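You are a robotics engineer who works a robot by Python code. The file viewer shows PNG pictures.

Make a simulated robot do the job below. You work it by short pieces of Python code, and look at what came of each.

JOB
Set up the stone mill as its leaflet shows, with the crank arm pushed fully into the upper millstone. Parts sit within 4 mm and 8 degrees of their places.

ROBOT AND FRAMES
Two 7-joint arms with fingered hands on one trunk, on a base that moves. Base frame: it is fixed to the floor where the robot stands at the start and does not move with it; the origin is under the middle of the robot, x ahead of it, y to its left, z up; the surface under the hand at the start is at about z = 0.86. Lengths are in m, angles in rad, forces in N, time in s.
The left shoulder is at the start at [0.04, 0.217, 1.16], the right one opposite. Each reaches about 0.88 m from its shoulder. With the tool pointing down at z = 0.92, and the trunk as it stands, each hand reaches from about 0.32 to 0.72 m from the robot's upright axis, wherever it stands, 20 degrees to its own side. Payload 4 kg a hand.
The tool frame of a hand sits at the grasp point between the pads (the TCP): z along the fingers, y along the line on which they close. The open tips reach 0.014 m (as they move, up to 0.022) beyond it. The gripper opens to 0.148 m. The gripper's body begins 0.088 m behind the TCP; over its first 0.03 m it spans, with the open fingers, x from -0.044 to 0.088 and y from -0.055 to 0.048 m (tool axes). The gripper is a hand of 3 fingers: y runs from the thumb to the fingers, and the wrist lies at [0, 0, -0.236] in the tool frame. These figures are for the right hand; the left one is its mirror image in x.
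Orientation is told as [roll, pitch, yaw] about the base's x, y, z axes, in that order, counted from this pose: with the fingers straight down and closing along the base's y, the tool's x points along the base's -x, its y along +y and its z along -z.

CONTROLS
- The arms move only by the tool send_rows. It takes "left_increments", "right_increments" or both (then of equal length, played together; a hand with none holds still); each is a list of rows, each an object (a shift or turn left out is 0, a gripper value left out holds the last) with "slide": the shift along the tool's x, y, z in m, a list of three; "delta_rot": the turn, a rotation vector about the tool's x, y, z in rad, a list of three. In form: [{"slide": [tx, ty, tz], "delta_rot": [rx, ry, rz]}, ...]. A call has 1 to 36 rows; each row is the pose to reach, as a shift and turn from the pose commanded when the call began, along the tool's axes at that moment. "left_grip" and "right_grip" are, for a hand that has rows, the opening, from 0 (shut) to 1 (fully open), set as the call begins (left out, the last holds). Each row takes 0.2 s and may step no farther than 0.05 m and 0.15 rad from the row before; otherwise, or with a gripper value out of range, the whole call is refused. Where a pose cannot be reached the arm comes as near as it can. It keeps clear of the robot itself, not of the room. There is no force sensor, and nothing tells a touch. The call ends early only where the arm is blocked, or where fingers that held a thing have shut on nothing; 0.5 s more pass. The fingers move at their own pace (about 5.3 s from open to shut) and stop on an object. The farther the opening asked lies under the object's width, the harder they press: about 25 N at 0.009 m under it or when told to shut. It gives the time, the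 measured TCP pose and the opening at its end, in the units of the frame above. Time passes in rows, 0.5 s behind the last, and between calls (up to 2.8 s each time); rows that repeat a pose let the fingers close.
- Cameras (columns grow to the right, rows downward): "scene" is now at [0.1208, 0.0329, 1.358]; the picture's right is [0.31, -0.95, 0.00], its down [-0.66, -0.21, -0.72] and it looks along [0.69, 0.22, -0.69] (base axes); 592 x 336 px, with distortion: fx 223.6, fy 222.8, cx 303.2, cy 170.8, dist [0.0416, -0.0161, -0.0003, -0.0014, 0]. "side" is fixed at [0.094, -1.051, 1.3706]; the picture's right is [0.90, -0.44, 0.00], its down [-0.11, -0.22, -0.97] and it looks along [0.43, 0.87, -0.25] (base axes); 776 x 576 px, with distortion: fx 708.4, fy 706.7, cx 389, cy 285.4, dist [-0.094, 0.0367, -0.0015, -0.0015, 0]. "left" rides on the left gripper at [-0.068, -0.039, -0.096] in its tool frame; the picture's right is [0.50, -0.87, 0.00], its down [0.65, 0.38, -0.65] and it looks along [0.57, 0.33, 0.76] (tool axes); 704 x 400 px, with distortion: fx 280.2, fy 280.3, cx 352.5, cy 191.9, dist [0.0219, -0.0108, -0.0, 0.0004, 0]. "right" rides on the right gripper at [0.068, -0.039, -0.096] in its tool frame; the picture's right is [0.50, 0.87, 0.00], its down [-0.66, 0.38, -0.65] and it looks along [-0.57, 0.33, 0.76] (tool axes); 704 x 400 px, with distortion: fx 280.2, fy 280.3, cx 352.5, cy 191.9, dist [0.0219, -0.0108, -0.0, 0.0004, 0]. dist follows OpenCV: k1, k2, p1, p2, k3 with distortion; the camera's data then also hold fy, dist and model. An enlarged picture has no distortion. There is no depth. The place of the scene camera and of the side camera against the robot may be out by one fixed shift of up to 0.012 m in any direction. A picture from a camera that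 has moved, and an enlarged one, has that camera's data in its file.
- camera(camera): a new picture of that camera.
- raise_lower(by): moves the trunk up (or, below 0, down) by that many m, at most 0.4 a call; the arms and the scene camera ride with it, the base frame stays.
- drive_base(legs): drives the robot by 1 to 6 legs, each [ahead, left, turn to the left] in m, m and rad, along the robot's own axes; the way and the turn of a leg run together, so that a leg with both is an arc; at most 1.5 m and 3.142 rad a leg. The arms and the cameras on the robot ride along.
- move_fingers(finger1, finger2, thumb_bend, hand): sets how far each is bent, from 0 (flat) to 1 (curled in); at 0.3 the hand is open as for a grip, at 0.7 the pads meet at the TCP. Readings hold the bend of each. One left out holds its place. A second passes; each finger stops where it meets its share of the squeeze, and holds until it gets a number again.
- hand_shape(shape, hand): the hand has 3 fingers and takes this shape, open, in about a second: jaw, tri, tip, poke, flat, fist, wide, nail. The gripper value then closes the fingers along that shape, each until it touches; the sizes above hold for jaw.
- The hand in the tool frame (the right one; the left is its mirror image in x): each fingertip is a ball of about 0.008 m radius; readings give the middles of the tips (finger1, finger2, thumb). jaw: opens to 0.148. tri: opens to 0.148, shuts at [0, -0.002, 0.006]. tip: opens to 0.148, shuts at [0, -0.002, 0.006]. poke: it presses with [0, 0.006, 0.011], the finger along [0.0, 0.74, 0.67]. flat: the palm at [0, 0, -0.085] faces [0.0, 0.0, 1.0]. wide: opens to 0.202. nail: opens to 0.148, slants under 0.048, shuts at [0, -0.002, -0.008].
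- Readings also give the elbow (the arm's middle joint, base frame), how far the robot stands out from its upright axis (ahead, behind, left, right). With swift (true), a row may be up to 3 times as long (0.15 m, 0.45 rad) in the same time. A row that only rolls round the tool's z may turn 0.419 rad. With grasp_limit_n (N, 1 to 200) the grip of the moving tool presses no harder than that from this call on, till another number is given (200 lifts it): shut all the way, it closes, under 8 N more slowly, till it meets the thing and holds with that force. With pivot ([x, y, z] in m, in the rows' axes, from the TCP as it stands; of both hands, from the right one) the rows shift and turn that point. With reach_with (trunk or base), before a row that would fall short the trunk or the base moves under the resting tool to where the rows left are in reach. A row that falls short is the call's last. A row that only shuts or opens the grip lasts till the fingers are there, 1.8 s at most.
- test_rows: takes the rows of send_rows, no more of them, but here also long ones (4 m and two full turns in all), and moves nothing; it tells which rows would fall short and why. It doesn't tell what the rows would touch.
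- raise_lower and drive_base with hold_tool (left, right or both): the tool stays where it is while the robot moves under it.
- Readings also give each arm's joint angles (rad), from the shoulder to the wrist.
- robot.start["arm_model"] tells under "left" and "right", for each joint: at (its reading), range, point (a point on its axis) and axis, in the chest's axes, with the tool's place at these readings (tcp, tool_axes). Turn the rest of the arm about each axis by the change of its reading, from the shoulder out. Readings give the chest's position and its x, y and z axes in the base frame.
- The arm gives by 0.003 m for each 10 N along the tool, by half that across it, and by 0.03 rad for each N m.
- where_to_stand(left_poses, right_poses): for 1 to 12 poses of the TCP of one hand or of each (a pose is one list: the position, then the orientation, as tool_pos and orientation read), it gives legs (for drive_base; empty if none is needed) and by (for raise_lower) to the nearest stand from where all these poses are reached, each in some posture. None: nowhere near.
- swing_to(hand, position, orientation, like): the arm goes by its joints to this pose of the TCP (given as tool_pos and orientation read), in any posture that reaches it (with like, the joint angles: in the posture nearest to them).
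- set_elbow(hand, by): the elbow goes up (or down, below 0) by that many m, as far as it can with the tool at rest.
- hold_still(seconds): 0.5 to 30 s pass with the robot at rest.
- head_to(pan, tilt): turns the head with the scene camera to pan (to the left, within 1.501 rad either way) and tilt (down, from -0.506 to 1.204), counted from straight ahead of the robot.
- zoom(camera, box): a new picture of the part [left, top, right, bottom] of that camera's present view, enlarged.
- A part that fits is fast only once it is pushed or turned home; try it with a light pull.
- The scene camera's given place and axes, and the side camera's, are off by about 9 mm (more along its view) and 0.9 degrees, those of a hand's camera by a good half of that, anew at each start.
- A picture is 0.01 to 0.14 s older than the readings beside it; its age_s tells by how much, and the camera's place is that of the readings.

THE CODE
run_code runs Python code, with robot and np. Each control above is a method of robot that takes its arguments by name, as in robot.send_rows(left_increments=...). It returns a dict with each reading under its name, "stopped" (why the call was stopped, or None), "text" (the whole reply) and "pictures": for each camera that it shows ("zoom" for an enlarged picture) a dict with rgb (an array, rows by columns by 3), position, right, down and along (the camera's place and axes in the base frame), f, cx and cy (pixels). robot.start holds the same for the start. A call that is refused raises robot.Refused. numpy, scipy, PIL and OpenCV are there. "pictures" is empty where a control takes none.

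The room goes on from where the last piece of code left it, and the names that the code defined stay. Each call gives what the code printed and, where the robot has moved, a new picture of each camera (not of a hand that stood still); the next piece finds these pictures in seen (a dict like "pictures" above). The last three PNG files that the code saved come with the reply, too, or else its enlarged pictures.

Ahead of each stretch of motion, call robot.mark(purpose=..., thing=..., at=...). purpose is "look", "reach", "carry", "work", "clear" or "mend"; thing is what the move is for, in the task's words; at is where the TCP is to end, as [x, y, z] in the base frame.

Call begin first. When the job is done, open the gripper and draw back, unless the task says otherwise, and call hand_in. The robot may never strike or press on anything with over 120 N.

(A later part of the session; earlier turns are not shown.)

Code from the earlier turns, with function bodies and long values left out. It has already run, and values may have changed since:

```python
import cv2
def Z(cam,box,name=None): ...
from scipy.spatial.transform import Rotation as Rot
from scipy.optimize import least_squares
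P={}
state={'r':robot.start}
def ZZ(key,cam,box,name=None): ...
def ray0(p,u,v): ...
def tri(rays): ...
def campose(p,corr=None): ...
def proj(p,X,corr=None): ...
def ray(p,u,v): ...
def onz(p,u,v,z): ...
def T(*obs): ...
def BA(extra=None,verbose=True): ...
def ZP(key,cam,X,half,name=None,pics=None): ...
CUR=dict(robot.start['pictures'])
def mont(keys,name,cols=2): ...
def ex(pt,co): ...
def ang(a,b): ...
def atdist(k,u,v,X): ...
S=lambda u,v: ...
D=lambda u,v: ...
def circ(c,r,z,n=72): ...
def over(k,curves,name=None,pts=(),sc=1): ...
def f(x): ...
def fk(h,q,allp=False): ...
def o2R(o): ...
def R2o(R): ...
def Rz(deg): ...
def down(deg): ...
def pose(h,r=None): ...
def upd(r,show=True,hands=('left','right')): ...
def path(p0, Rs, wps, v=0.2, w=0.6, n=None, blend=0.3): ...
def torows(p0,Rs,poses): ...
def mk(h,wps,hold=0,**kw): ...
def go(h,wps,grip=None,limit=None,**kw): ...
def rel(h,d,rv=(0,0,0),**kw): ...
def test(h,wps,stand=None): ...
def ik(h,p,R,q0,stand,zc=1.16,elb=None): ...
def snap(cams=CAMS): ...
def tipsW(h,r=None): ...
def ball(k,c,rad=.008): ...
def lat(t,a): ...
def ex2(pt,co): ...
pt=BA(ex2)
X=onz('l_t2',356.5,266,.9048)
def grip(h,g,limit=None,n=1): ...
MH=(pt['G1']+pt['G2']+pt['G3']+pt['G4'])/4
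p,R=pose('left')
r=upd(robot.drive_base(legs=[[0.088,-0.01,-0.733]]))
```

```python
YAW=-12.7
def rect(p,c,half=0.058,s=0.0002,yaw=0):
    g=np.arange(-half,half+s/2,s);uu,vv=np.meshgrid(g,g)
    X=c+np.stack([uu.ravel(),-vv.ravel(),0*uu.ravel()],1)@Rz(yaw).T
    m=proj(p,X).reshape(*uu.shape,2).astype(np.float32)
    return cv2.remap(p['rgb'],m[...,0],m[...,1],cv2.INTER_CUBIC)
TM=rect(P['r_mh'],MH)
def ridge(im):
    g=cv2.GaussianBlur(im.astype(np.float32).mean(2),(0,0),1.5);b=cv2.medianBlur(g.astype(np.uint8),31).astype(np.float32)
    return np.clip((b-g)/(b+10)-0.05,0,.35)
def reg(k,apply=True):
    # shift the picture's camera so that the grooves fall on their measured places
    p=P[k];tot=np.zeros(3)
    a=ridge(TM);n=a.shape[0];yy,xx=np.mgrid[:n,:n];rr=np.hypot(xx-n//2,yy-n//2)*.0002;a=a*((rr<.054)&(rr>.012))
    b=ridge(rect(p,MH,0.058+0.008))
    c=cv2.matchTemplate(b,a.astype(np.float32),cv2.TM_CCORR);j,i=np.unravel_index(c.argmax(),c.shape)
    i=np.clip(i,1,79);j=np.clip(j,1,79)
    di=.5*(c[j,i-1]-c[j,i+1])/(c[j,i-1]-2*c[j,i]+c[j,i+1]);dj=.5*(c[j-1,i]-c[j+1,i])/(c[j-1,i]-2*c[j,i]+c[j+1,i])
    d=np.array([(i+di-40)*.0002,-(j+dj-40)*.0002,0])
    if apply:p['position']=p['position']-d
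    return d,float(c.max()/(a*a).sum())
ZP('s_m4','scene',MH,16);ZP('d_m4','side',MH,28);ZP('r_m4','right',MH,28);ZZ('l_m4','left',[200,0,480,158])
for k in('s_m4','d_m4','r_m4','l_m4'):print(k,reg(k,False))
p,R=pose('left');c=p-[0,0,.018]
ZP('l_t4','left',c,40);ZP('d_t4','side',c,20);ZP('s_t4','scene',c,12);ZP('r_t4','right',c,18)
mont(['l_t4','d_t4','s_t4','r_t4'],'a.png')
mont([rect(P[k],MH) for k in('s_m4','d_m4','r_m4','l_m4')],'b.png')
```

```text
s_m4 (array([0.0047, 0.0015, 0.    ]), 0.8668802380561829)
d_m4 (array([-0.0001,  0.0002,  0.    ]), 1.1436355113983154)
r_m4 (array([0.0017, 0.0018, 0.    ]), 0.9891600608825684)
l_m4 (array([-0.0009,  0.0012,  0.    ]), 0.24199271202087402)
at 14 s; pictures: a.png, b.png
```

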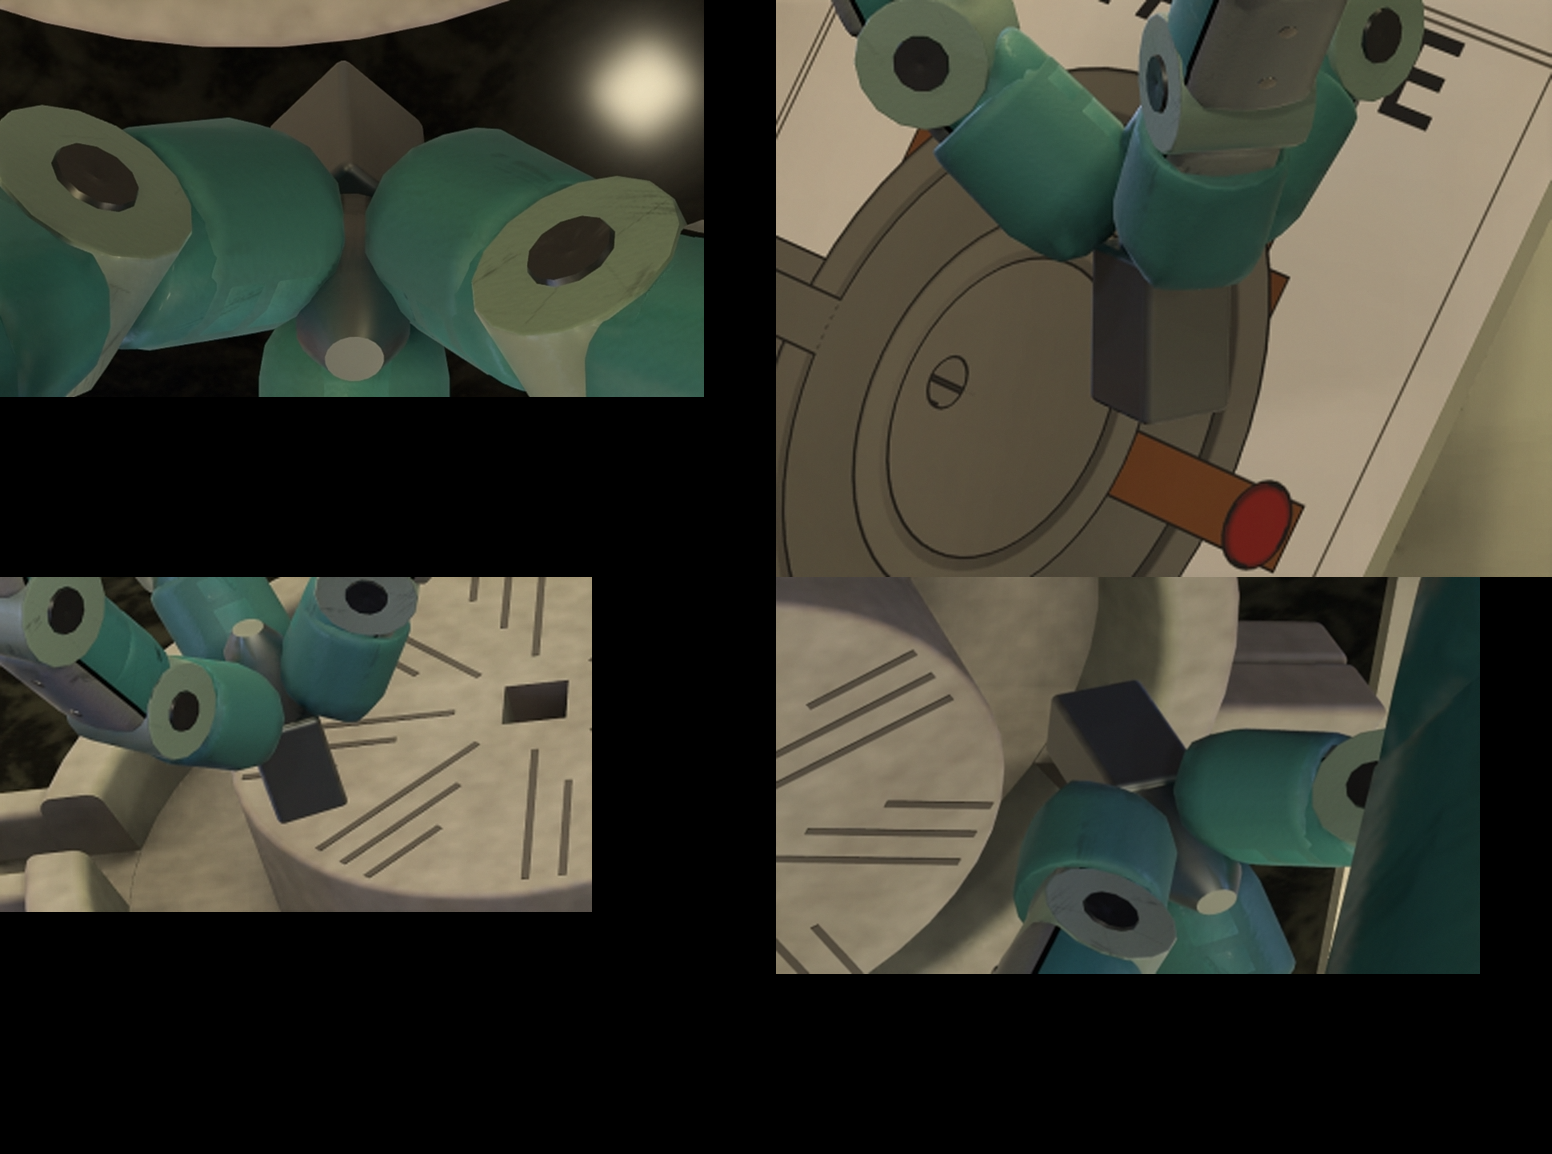

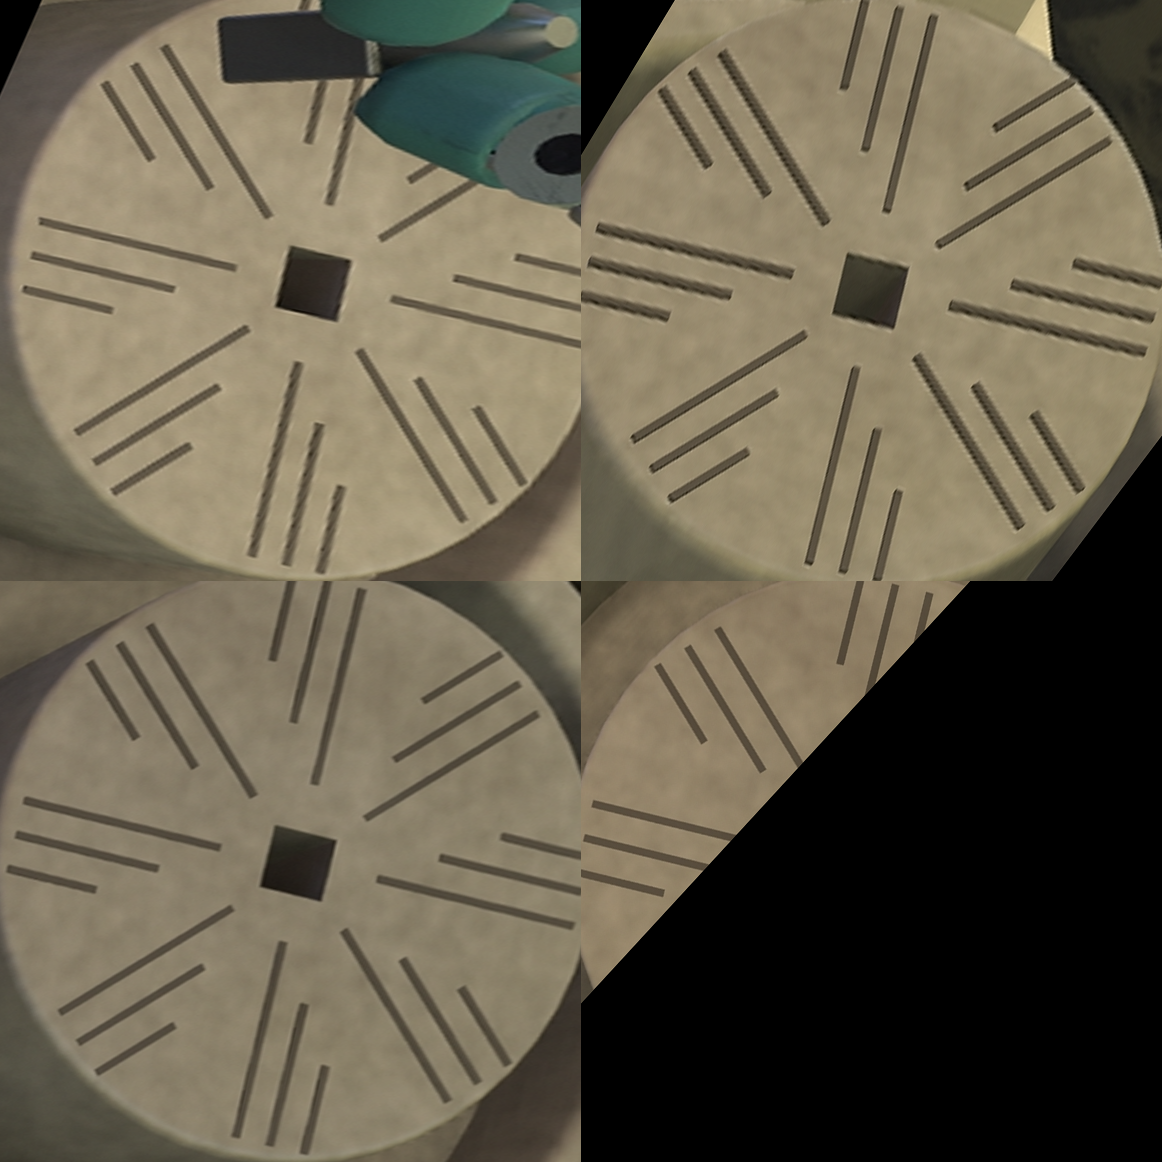

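```python
def fitobj(obs,x0,R_init,sig=0.0003,show=True):
    # obs: (picture, model point, u, v); each picture may slip by sig
    keys=sorted({o[0] for o in obs})
    def f(x):
        Ro=Rot.from_rotvec(x[3:6]).as_matrix()@R_init;res=[]
        for k,m,u,v in obs:
            i=keys.index(k);X=x[:3]+Ro@np.array(m)+x[6+3*i:9+3*i]
            res+=list((proj(P[k],X)-[u,v])/1.5)
        return np.r_[res,x[6:]/sig]
    s=least_squares(f,np.r_[x0,np.zeros(3+3*len(keys))],x_scale=0.001,loss='soft_l1',f_scale=2)
    Ro=Rot.from_rotvec(s.x[3:6]).as_matrix()@R_init
    if show:
        print('pos',s.x[:3],'rpy deg',Rot.from_matrix(Ro).as_euler('xyz',degrees=True),'zaxis',Ro[:,2]);print('res',np.round(s.fun[:2*len(obs)]*1.5,1))
        for i,k in enumerate(keys):print(k,s.x[6+3*i:9+3*i])
    return s.x[:3],Ro
def pc_(deg,z=0,a=0.0059): return [a*2**.5*np.cos(np.radians(deg)),a*2**.5*np.sin(np.radians(deg)),z]
for a_,b_ in (('s_m4','s_t4'),('d_m4','d_t4'),('r_m4','r_t4'),('l_m4','l_t4')):
    d,_=reg(a_);P[b_]['position']=P[b_]['position']-d
top=[0,0,.038]
ob=[('l_t4',pc_(315),343,58),('l_t4',top,354.5,359),('l_t4',pc_(225),423,125),
('d_t4',pc_(135),316,401),('d_t4',pc_(225),371,424),('d_t4',pc_(315),451,409),('d_t4',pc_(135,.02),318,250),
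('s_t4',pc_(135),281,247),('s_t4',pc_(225),348,225),('s_t4',top,248,51),('s_t4',pc_(225,.02),317,138),
('r_t4',pc_(225),277,119),('r_t4',pc_(135),362,103),('r_t4',pc_(315),270,171),('r_t4',top,440,325)]
xo,Ro=fitobj(ob,p-[0,0,.035],Rz(10),sig=0.001)
print(R.T@(xo-p))
```

```text
pos [ 0.6725 -0.0699  1.    ] rpy deg [ 0.2342 -0.77    4.2881] zaxis [-0.0131 -0.0051  0.9999]
res [ -0.6  -0.8   1.1   1.3  -1.   -0.9  -2.   -1.2   0.2   3.8   3.5   2.4  -0.7 -12.6  -0.9   0.5   0.3   2.5  -1.   -5.7   1.6   0.6  -1.6  -2.2
   0.3  -2.5  -1.2   0.9   2.5   4.7]
d_t4 [-0.      0.0007  0.0007]
l_t4 [-0.0023 -0.     -0.0005]
r_t4 [ 0.0009  0.0003 -0.0003]
s_t4 [ 0.0007 -0.001   0.0001]
[-0.0017  0.001   0.0342]
at 14 s; pictures: none, as the robot has not moved
```

```python
ob=[o for o in ob if o[1][2]!=.02]
xo,Ro=fitobj(ob,p-[0,0,.035],Rz(10),sig=0.001)
def tool_for(h,xo,Ro,xg,Rg):
    p,R=pose(h);dR=Rg@Ro.T
    return np.array(xg)+dR@(p-xo),dR@R
pg,Rg=tool_for('left',xo,Ro,MH+[0,0,.004],Rz(YAW));print(pg,R2o(Rg))
go('left',[(pg+[-.008,.005,.02],Rg),(pg,Rg)],v=0.1,w=0.4)
def lookpin(i,c):
    snap()
    ks=[]
    for pre,cam,hm,ht in(('l','left',105,36),('d','side',28,14),('s','scene',16,10),('r','right',28,14)):
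        ZP(f'{pre}_m{i}',cam,MH,hm);ZP(f'{pre}_t{i}',cam,c,ht)
        d,q=reg(f'{pre}_m{i}');P[f'{pre}_t{i}']['position']=P[f'{pre}_t{i}']['position']-d;print(cam,d,round(q,2));ks.append(f'{pre}_t{i}')
    return ks
HOLE=np.array([MH+Rz(YAW)@pc_(45+90*k,0,.00635) for k in range(5)])
ks=lookpin(5,MH+[0,0,.012])
mont(ks,'a.png');mont([over(k,[HOLE]) for k in ks],'b.png')
```

```text
pos [ 0.6723 -0.0701  1.0002] rpy deg [ 0.2852 -0.7215  4.1956] zaxis [-0.0122 -0.0059  0.9999]
res [-0.5 -0.9  1.1  1.3 -1.  -0.8 -2.4 -3.1 -0.3  2.   3.1  0.7 -0.5  0.9  0.7  3.  -0.4 -5.4 -1.5 -2.2  0.4 -2.5 -1.3  0.9  2.3  5. ]
d_t4 [-0.      0.0005  0.0008]
l_t4 [-0.002   0.0001 -0.0005]
r_t4 [ 0.0009  0.0003 -0.0003]
s_t4 [ 0.0006 -0.001   0.    ]
[ 0.7392 -0.1149  0.9977] [-0.0064  0.0086 -0.5129]
t 15.7 stopped: None
left [0.7408, -0.1119, 0.9988] [-0.008, 0.005, -0.513] w 0.0053 tips [[-0.0093, 0.0053, 0.0053], [0.0087, 0.0048, 0.0061], [0.0005, -0.0091, 0.0053]] q [-0.866, 2.421, 0.518, 1.415, -1.333, 1.41, -1.459] elbow [0.5764, 0.1063, 1.3223]
left [-0.0011  0.0013  0.    ] 0.56
side [-0.0001  0.0002  0.    ] 1.05
scene [0.0047 0.0015 0.    ] 0.88
right [0.0015 0.0017 0.    ] 0.79
at 16 s; pictures: scene, left, side, a.png, b.png
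```

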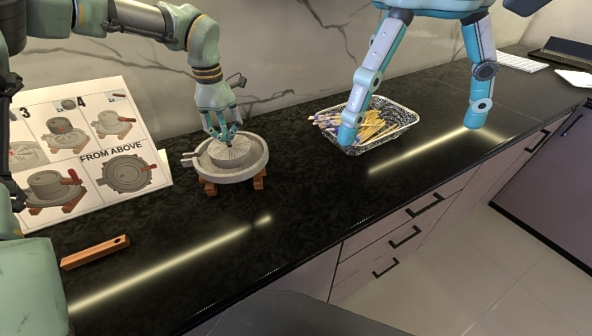

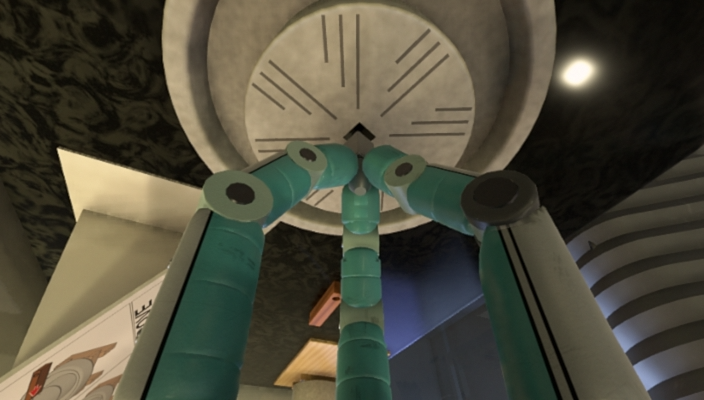

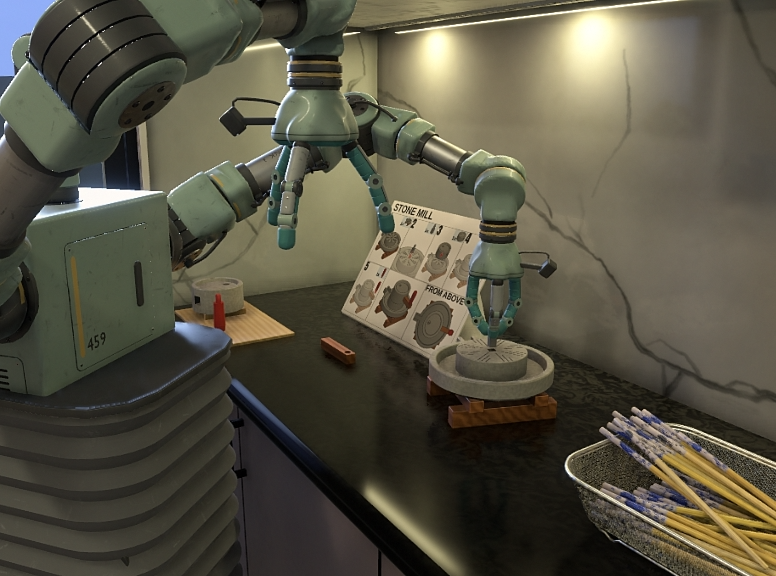

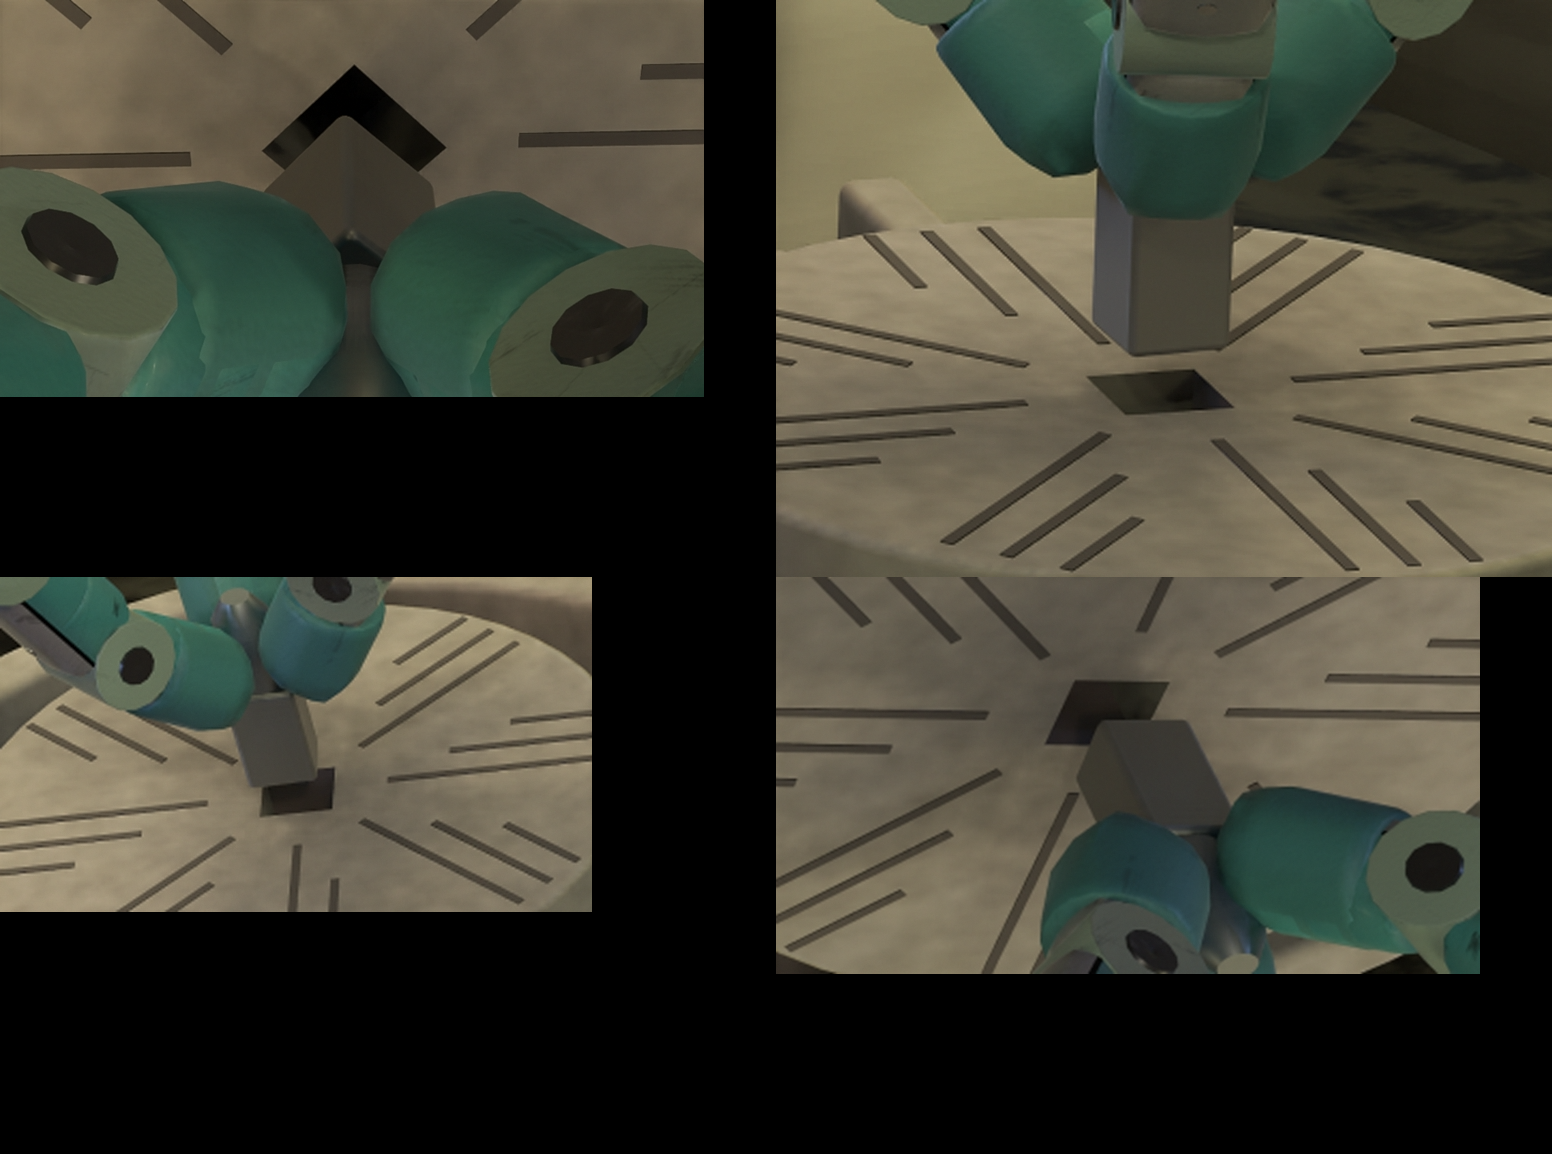

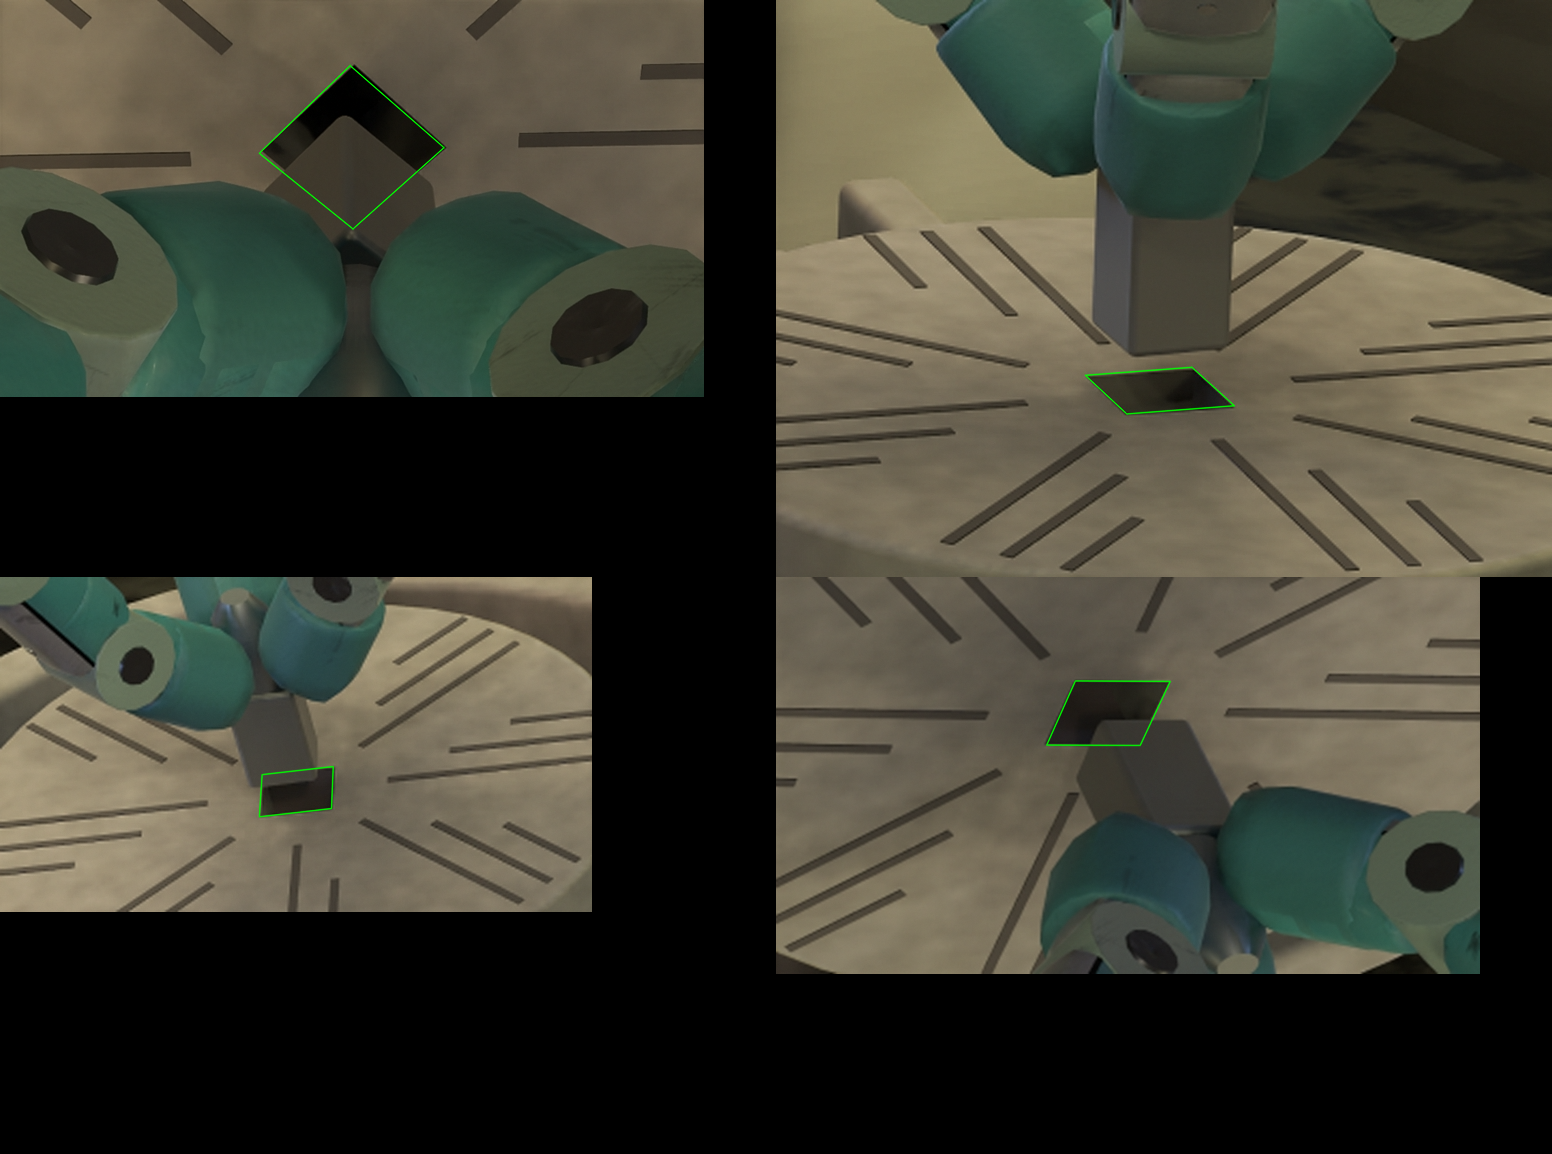

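```python
def anchor(k,lst):
    d=np.mean([onz(k,u,v,X[2])-X for X,u,v in lst],0);P[k]['position']=P[k]['position']-d;return d
hc=lambda a:MH+Rz(YAW)@pc_(a,0,.00635)
print(anchor('l_t5',[(hc(315),354,65),(hc(45),262,150),(hc(225),446,147)]),
anchor('d_t5',[(hc(135),311,377),(hc(225),351,414),(hc(315),458,407),(hc(45),418,369.5)]),
anchor('s_t5',[(hc(135),260,239),(hc(225),333,232),(hc(315),335,191)]),
anchor('r_t5',[(hc(225),299,103),(hc(135),393,105),(hc(315),269,167)]))
ob=[('l_t5',pc_(315),344.5,112),('l_t5',pc_(225),434,184),
('d_t5',pc_(135),316,322),('d_t5',pc_(225),355,356),('d_t5',pc_(315),453,348),
('s_t5',pc_(135),249,210),('s_t5',pc_(225),316,204),('s_t5',top,236,20),
('r_t5',pc_(225),325,143),('r_t5',pc_(135),412,143),('r_t5',pc_(315),300,201),('r_t5',top,462,388)]
xo,Ro=fitobj(ob,MH+[0,0,.005],Rz(YAW),sig=0.00015);print(xo-MH)
def pinwire(xo,Ro):
    W=lambda m:xo+Ro@np.array(m)
    return [[W(pc_(45+90*k)) for k in range(5)]]+[[W(pc_(45+90*k)),W(pc_(45+90*k,.02))] for k in range(4)]
mont([over(k,[HOLE]+pinwire(xo,Ro)) for k in ks],'b.png')
```

```text
[-0.0002 -0.0003  0.    ] [-0.0002 -0.0006  0.    ] [-0.0004 -0.0002  0.    ] [-0.     -0.0001  0.    ]
pos [ 0.7411 -0.1138  0.9661] rpy deg [  0.9536  -3.0126 -12.7303] zaxis [-0.0549 -0.0047  0.9985]
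res [-0.1 -0.6 -0.   0.8 -0.3 -0.2 -0.7  2.8  1.4 -1.9 -0.6  1.3  0.1  0.5  1.3 -2.3 -0.8 -2.5  1.6 -1.  -1.4  2.4  1.2  0.7]
d_t5 [-0.  0.  0.]
l_t5 [-0. -0. -0.]
r_t5 [ 0.     -0.0001 -0.    ]
s_t5 [ 0.  0. -0.]
[0.0005 0.0011 0.0064]
at 16 s; pictures: b.png
```

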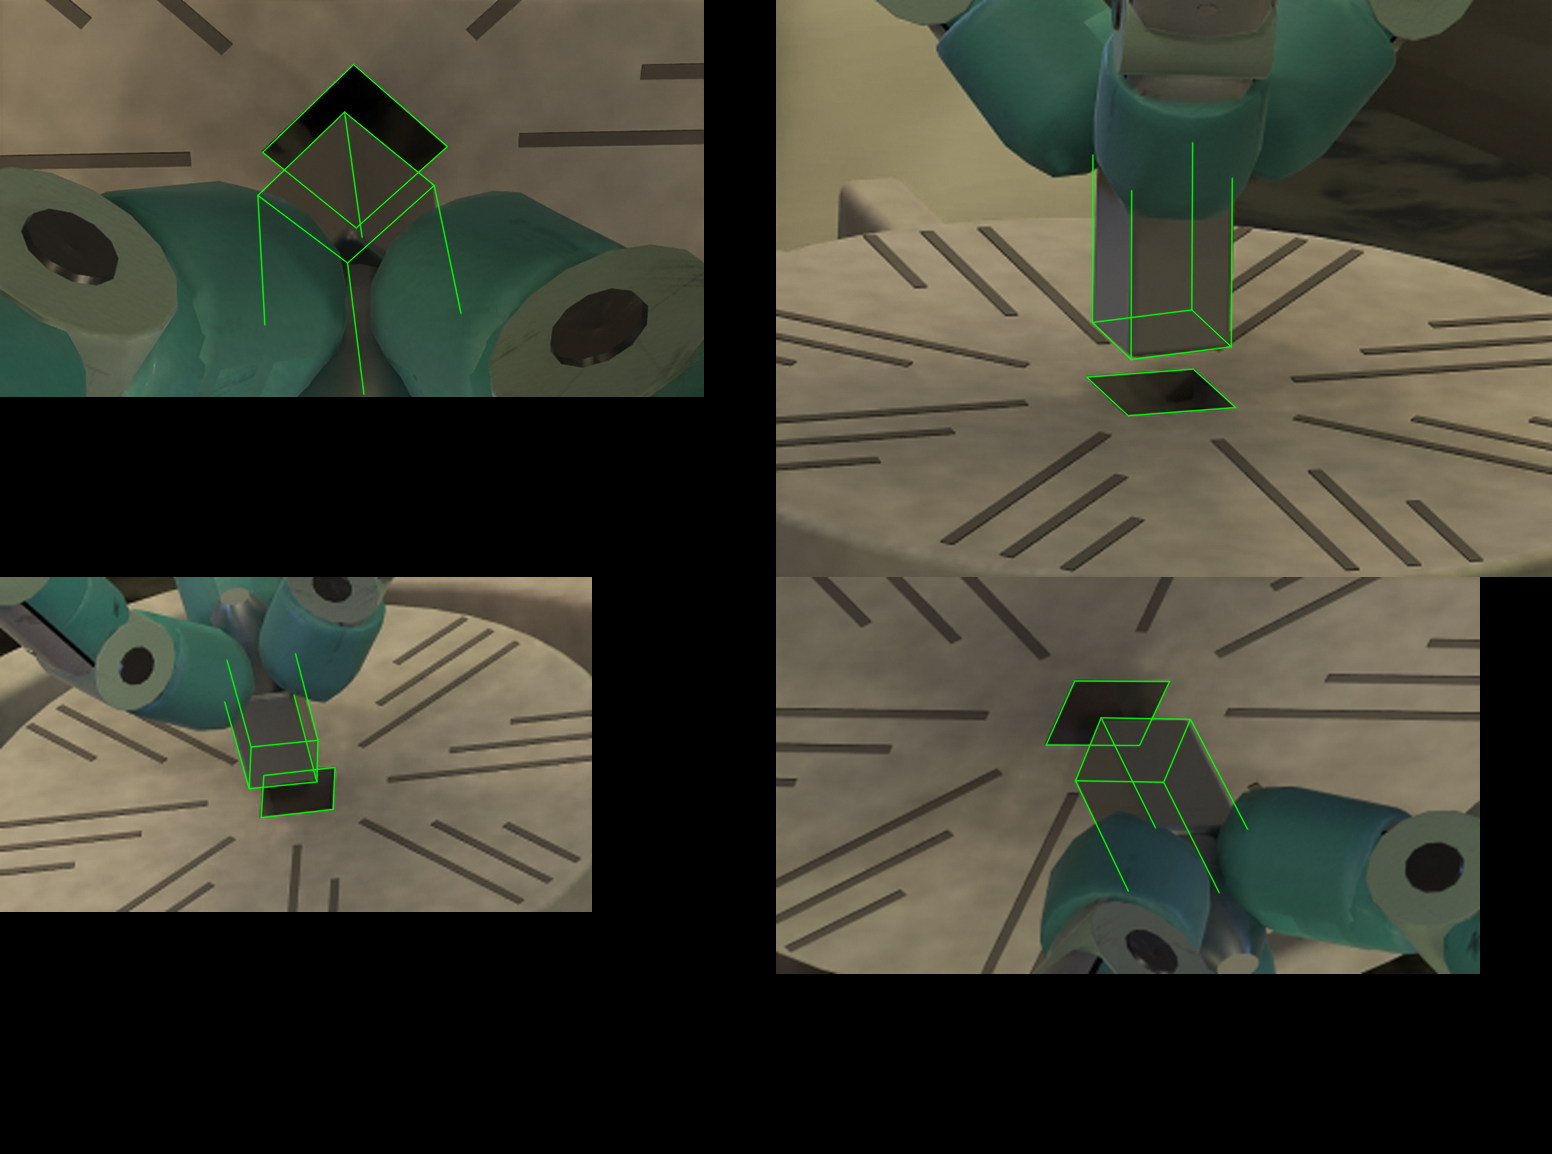

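```python
top2=[0,0,.0368]
ob=[(k,top2 if m is top else m,u,v) for k,m,u,v in ob]
xo,Ro=fitobj(ob,MH+[0,0,.005],Rz(YAW),sig=0.00015);print(xo-MH)
d=MH+[0,0,.0015]-xo
rel('left',d,n=2)
ks=lookpin(6,MH+[0,0,.012])
mont(ks,'a.png')
```

```text
pos [ 0.7411 -0.1139  0.9661] rpy deg [ -0.0402  -1.0658 -12.3377] zaxis [-0.018   0.0047  0.9998]
res [-0.6 -1.4  0.5  1.7 -0.6 -0.3 -0.4  1.   1.5 -0.6 -0.1  1.2  0.4 -0.8 -0.3 -0.4 -0.2 -1.   1.9 -1.  -1.2  1.8 -0.3 -0.1]
d_t5 [-0.  0. -0.]
l_t5 [-0. -0. -0.]
r_t5 [ 0. -0.  0.]
s_t5 [ 0.  0. -0.]
[0.0005 0.0011 0.0063]
t 16.5 stopped: None
left [0.7379, -0.1142, 0.9942] [-0.007, 0.005, -0.513] w 0.0052 tips [[-0.0098, 0.0049, 0.0062], [0.0087, 0.0048, 0.0061], [0.0005, -0.0091, 0.0053]] q [-0.874, 2.421, 0.52, 1.422, -1.333, 1.395, -1.445] elbow [0.581, 0.1045, 1.3231]
left [-0.0011  0.0006  0.    ] 0.52
side [-0.0001  0.0002  0.    ] 1.03
scene [0.0046 0.0015 0.    ] 0.82
right [0.0016 0.0018 0.    ] 0.73
at 17 s; pictures: scene, left, side, a.png
```

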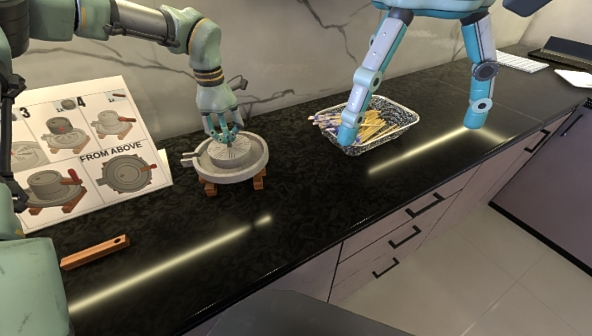

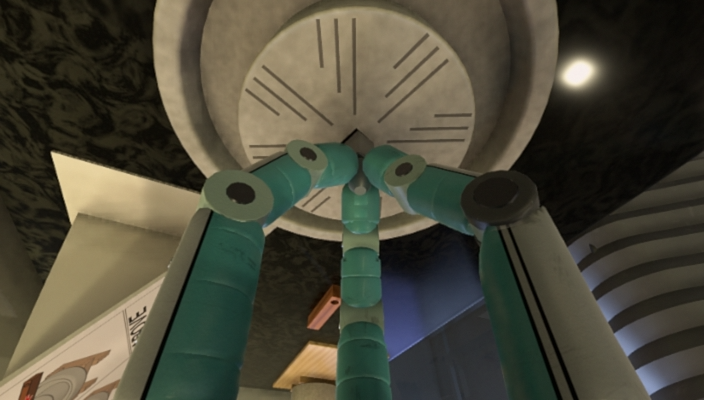

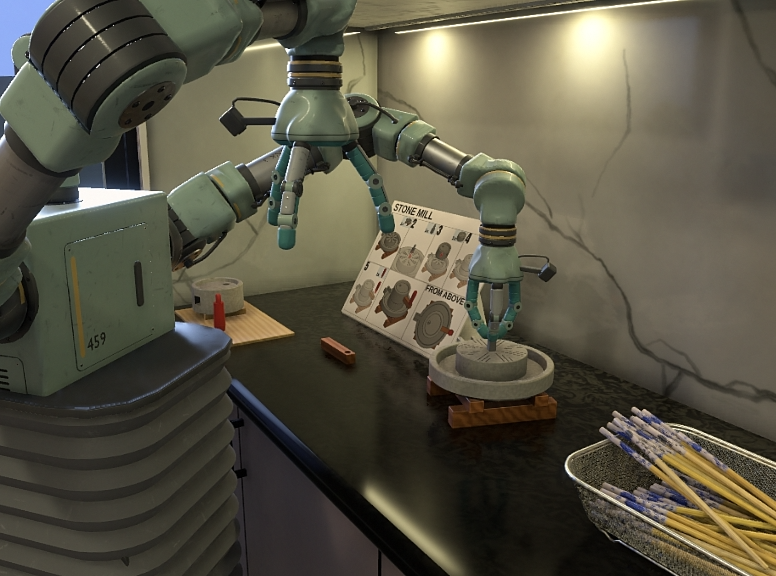

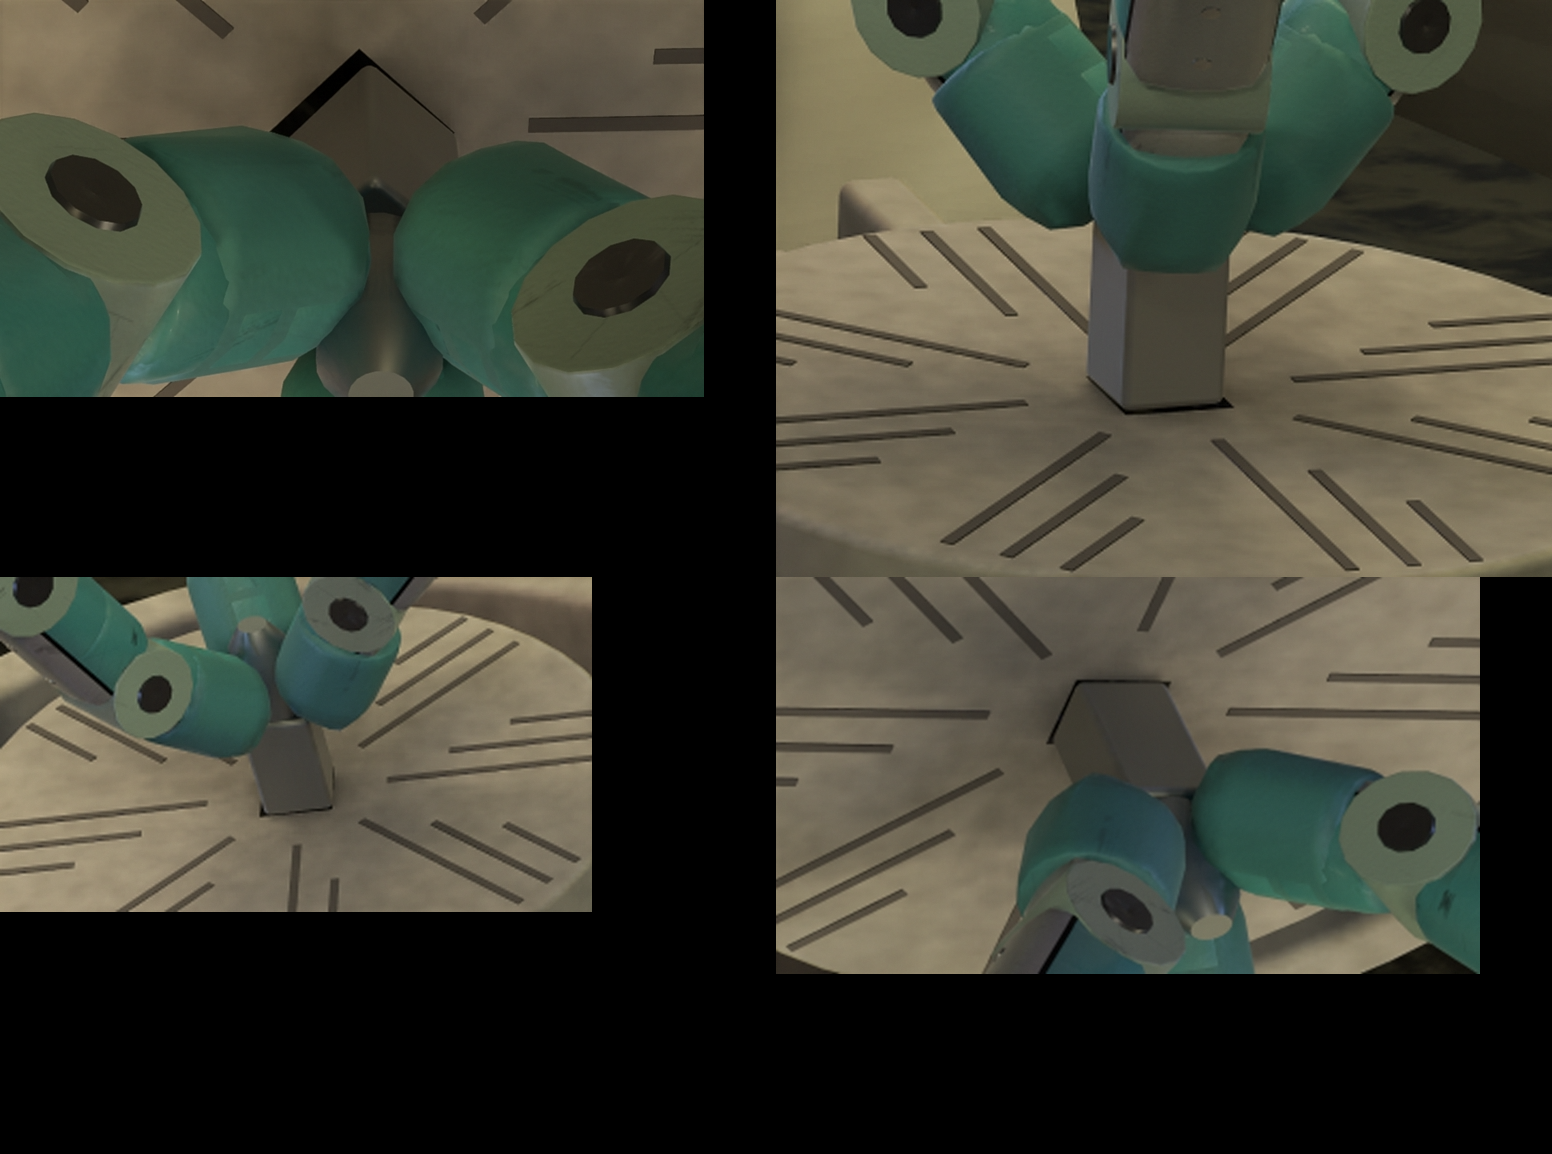

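```python
anchor('l_t6',[(hc(315),359,49),(hc(225),455,132)])
anchor('d_t6',[(hc(135),311,377),(hc(225),351,414),(hc(315),458,407),(hc(45),418,369.5)])
anchor('s_t6',[(hc(135),260,239),(hc(225),333,232),(hc(315),335,191)])
anchor('r_t6',[(hc(225),301,103),(hc(135),395,105),(hc(315),271,167)])
ob=[('l_t6',pc_(315),368,62),('l_t6',pc_(225),457,134),
('d_t6',pc_(135),311,376),('d_t6',pc_(225),350,410),('d_t6',pc_(315),448,402),
('s_t6',pc_(135),265,237),('s_t6',pc_(225),332,230),('s_t6',top2,253,47),
('r_t6',pc_(225),303,106),('r_t6',pc_(135),390,107),('r_t6',pc_(315),278,163),('r_t6',top2,436,350)]
xo,Ro=fitobj(ob,MH+[0,0,.005],Rz(YAW),sig=0.00015);print(xo-MH)
e=(MH-xo)*[1,1,0]
assert np.linalg.norm(e)<0.0012
p,R=pose('left')
rows=torows(p,R,[(p+e*0.9+[0,0,-z],R) for z in(0,0.0005,0.002,0.005,0.009,0.012)])
upd(robot.send_rows(left_increments=rows),hands=('left',))
ks=lookpin(7,MH+[0,0,.012])
mont(ks,'a.png')
```

```text
pos [ 0.7399 -0.1152  0.9604] rpy deg [  0.0297  -0.3324 -12.3336] zaxis [-0.0058  0.0007  1.    ]
res [-1.1 -1.7  1.   2.5 -0.6 -1.2 -0.4  0.7  1.4  0.3 -0.1  0.9  0.1 -0.1 -0.2  0.  -0.3 -0.5  1.1 -1.5 -1.3  2.6 -0.1 -0.2]
d_t6 [-0.  0. -0.]
l_t6 [-0. -0. -0.]
r_t6 [0. 0. 0.]
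s_t6 [ 0. -0.  0.]
[-0.0008 -0.0002  0.0006]
t 18.3 stopped: None
left [0.7391, -0.1151, 0.981] [-0.004, 0.004, -0.511] w 0.0053 tips [[-0.0098, 0.0049, 0.0062], [0.0087, 0.0048, 0.0061], [0.0005, -0.0091, 0.0053]] q [-0.899, 2.421, 0.522, 1.424, -1.333, 1.367, -1.429] elbow [0.5823, 0.1014, 1.3157]
left [-0.0017  0.0018  0.    ] 0.53
side [-0.0001  0.0002  0.    ] 0.86
scene [0.0047 0.0015 0.    ] 0.73
right [0.0019 0.0012 0.    ] 0.72
at 18 s; pictures: scene, left, side, a.png
```

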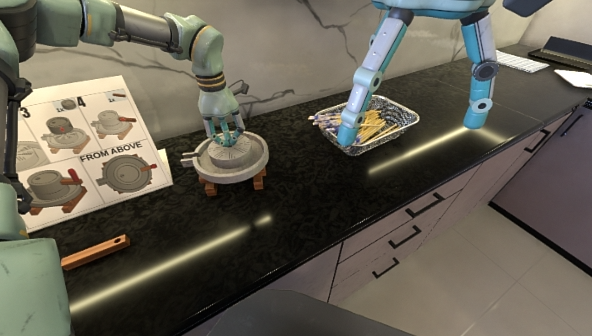

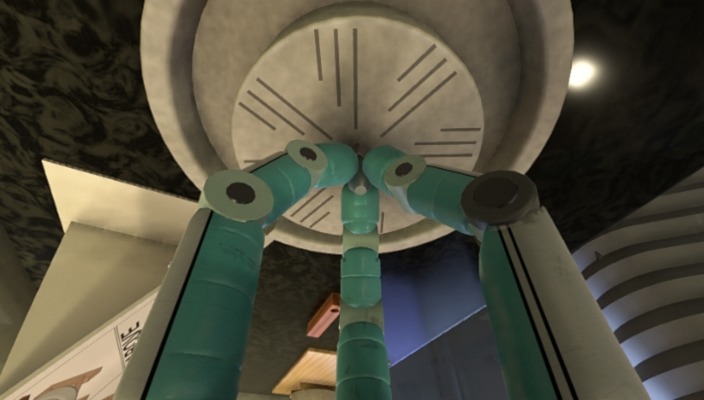

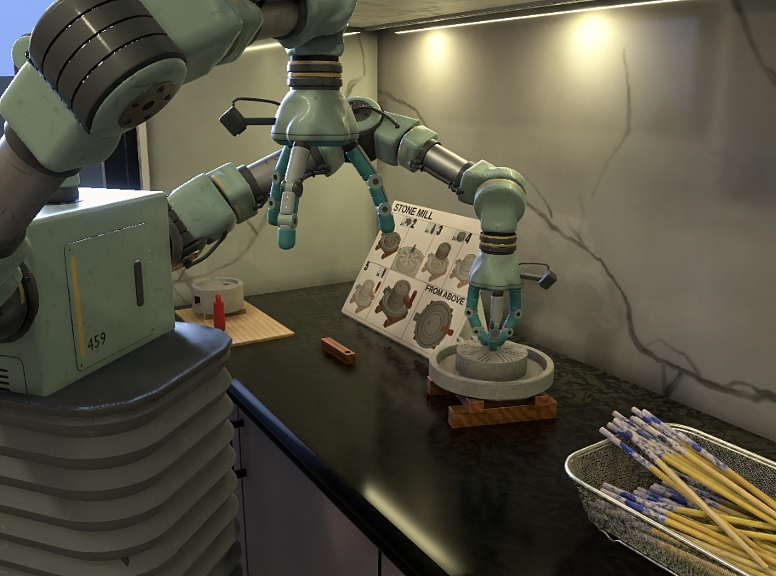

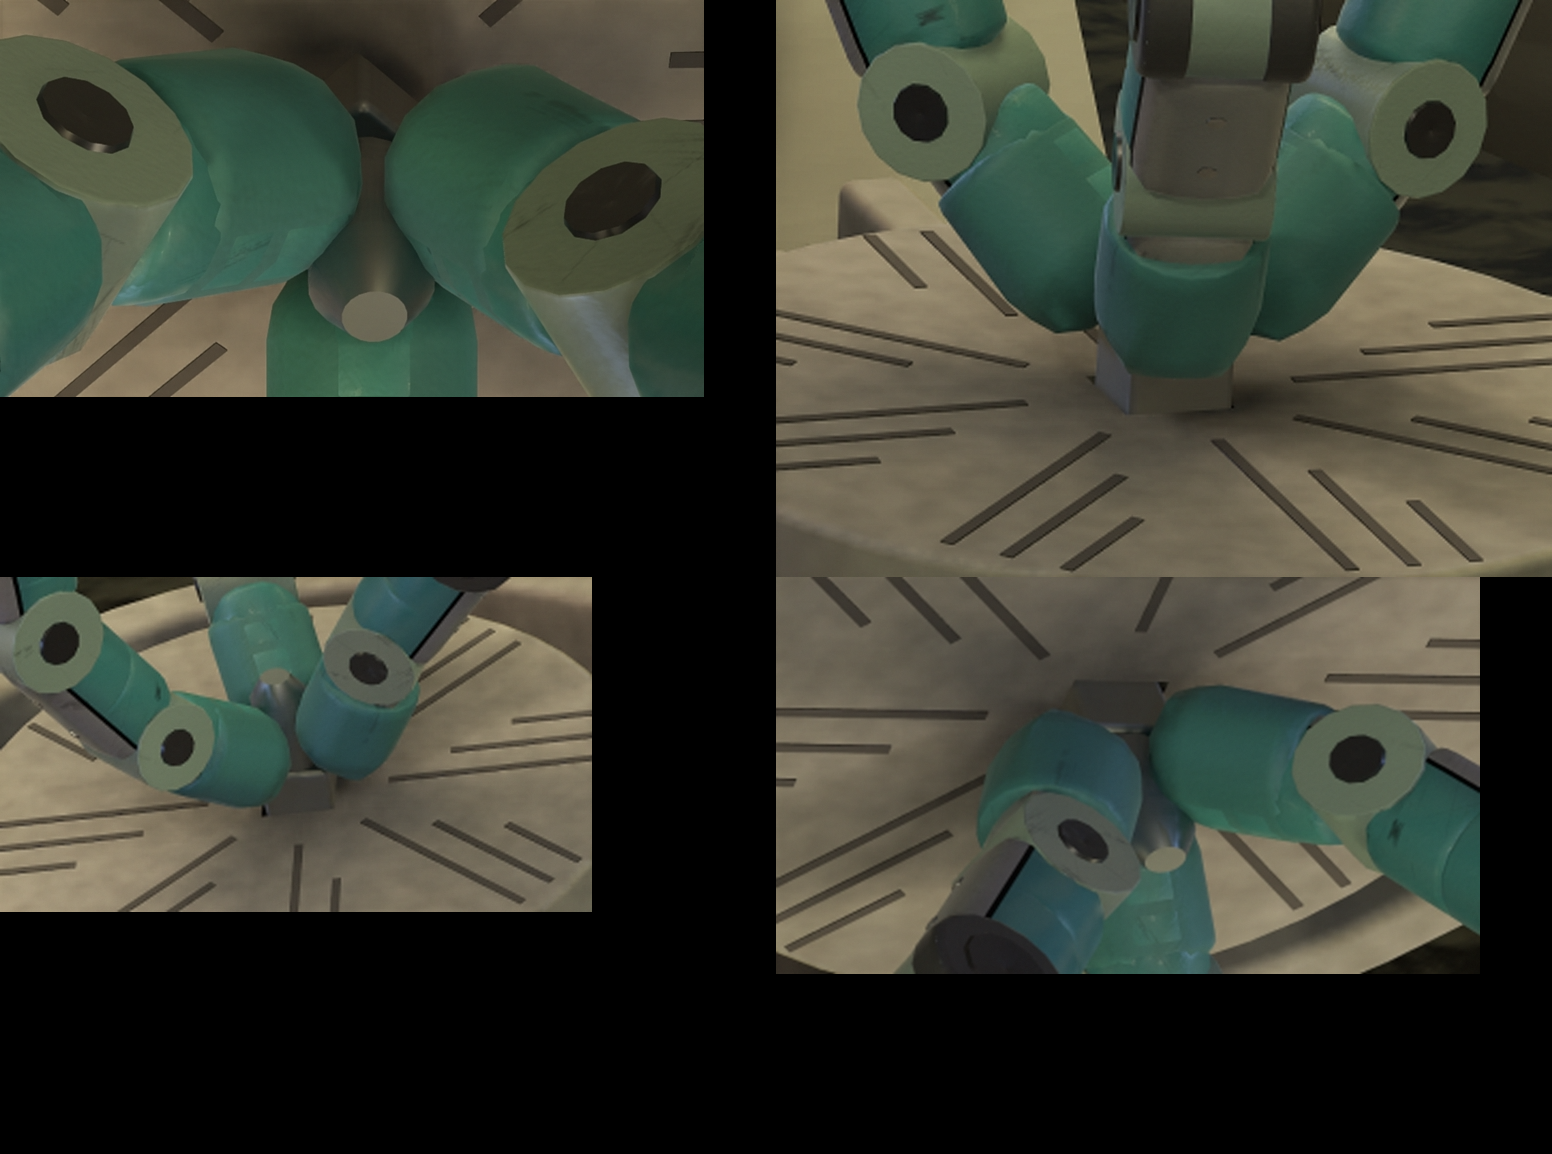

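```python
rel('left',[-.0002,.0004,-.0067],n=3)
robot.mark(purpose='clear',thing='pivot pin',at=[MH[0],MH[1],1.03])
grip('left',0.2)
ks=lookpin(8,MH+[0,0,.01])
mont([over(k,[],pts=[MH+[0,0,.018]]) for k in ks],'a.png')
```

```text
t 19.4 stopped: None
left [0.7405, -0.1142, 0.9749] [-0.004, 0.004, -0.511] w 0.0053 tips [[-0.0098, 0.0049, 0.0062], [0.0087, 0.0048, 0.0061], [0.0005, -0.0091, 0.0053]] q [-0.908, 2.417, 0.522, 1.433, -1.335, 1.349, -1.417] elbow [0.5839, 0.0984, 1.3135]
t 20.7 stopped: None
left [0.7402, -0.1144, 0.975] [-0.007, 0.006, -0.513] w 0.0295 tips [[-0.0193, 0.0116, 0.0059], [0.02, 0.0112, 0.0065], [0.0, -0.0231, 0.0062]] q [-0.908, 2.417, 0.522, 1.433, -1.335, 1.349, -1.417] elbow [0.5839, 0.0984, 1.3135]
left [-0.0004  0.0018  0.    ] 0.53
side [-0.0001  0.0002  0.    ] 0.75
scene [0.0047 0.0014 0.    ] 0.58
right [0.0018 0.0011 0.    ] 0.6
at 21 s; pictures: scene, left, side, a.png
```

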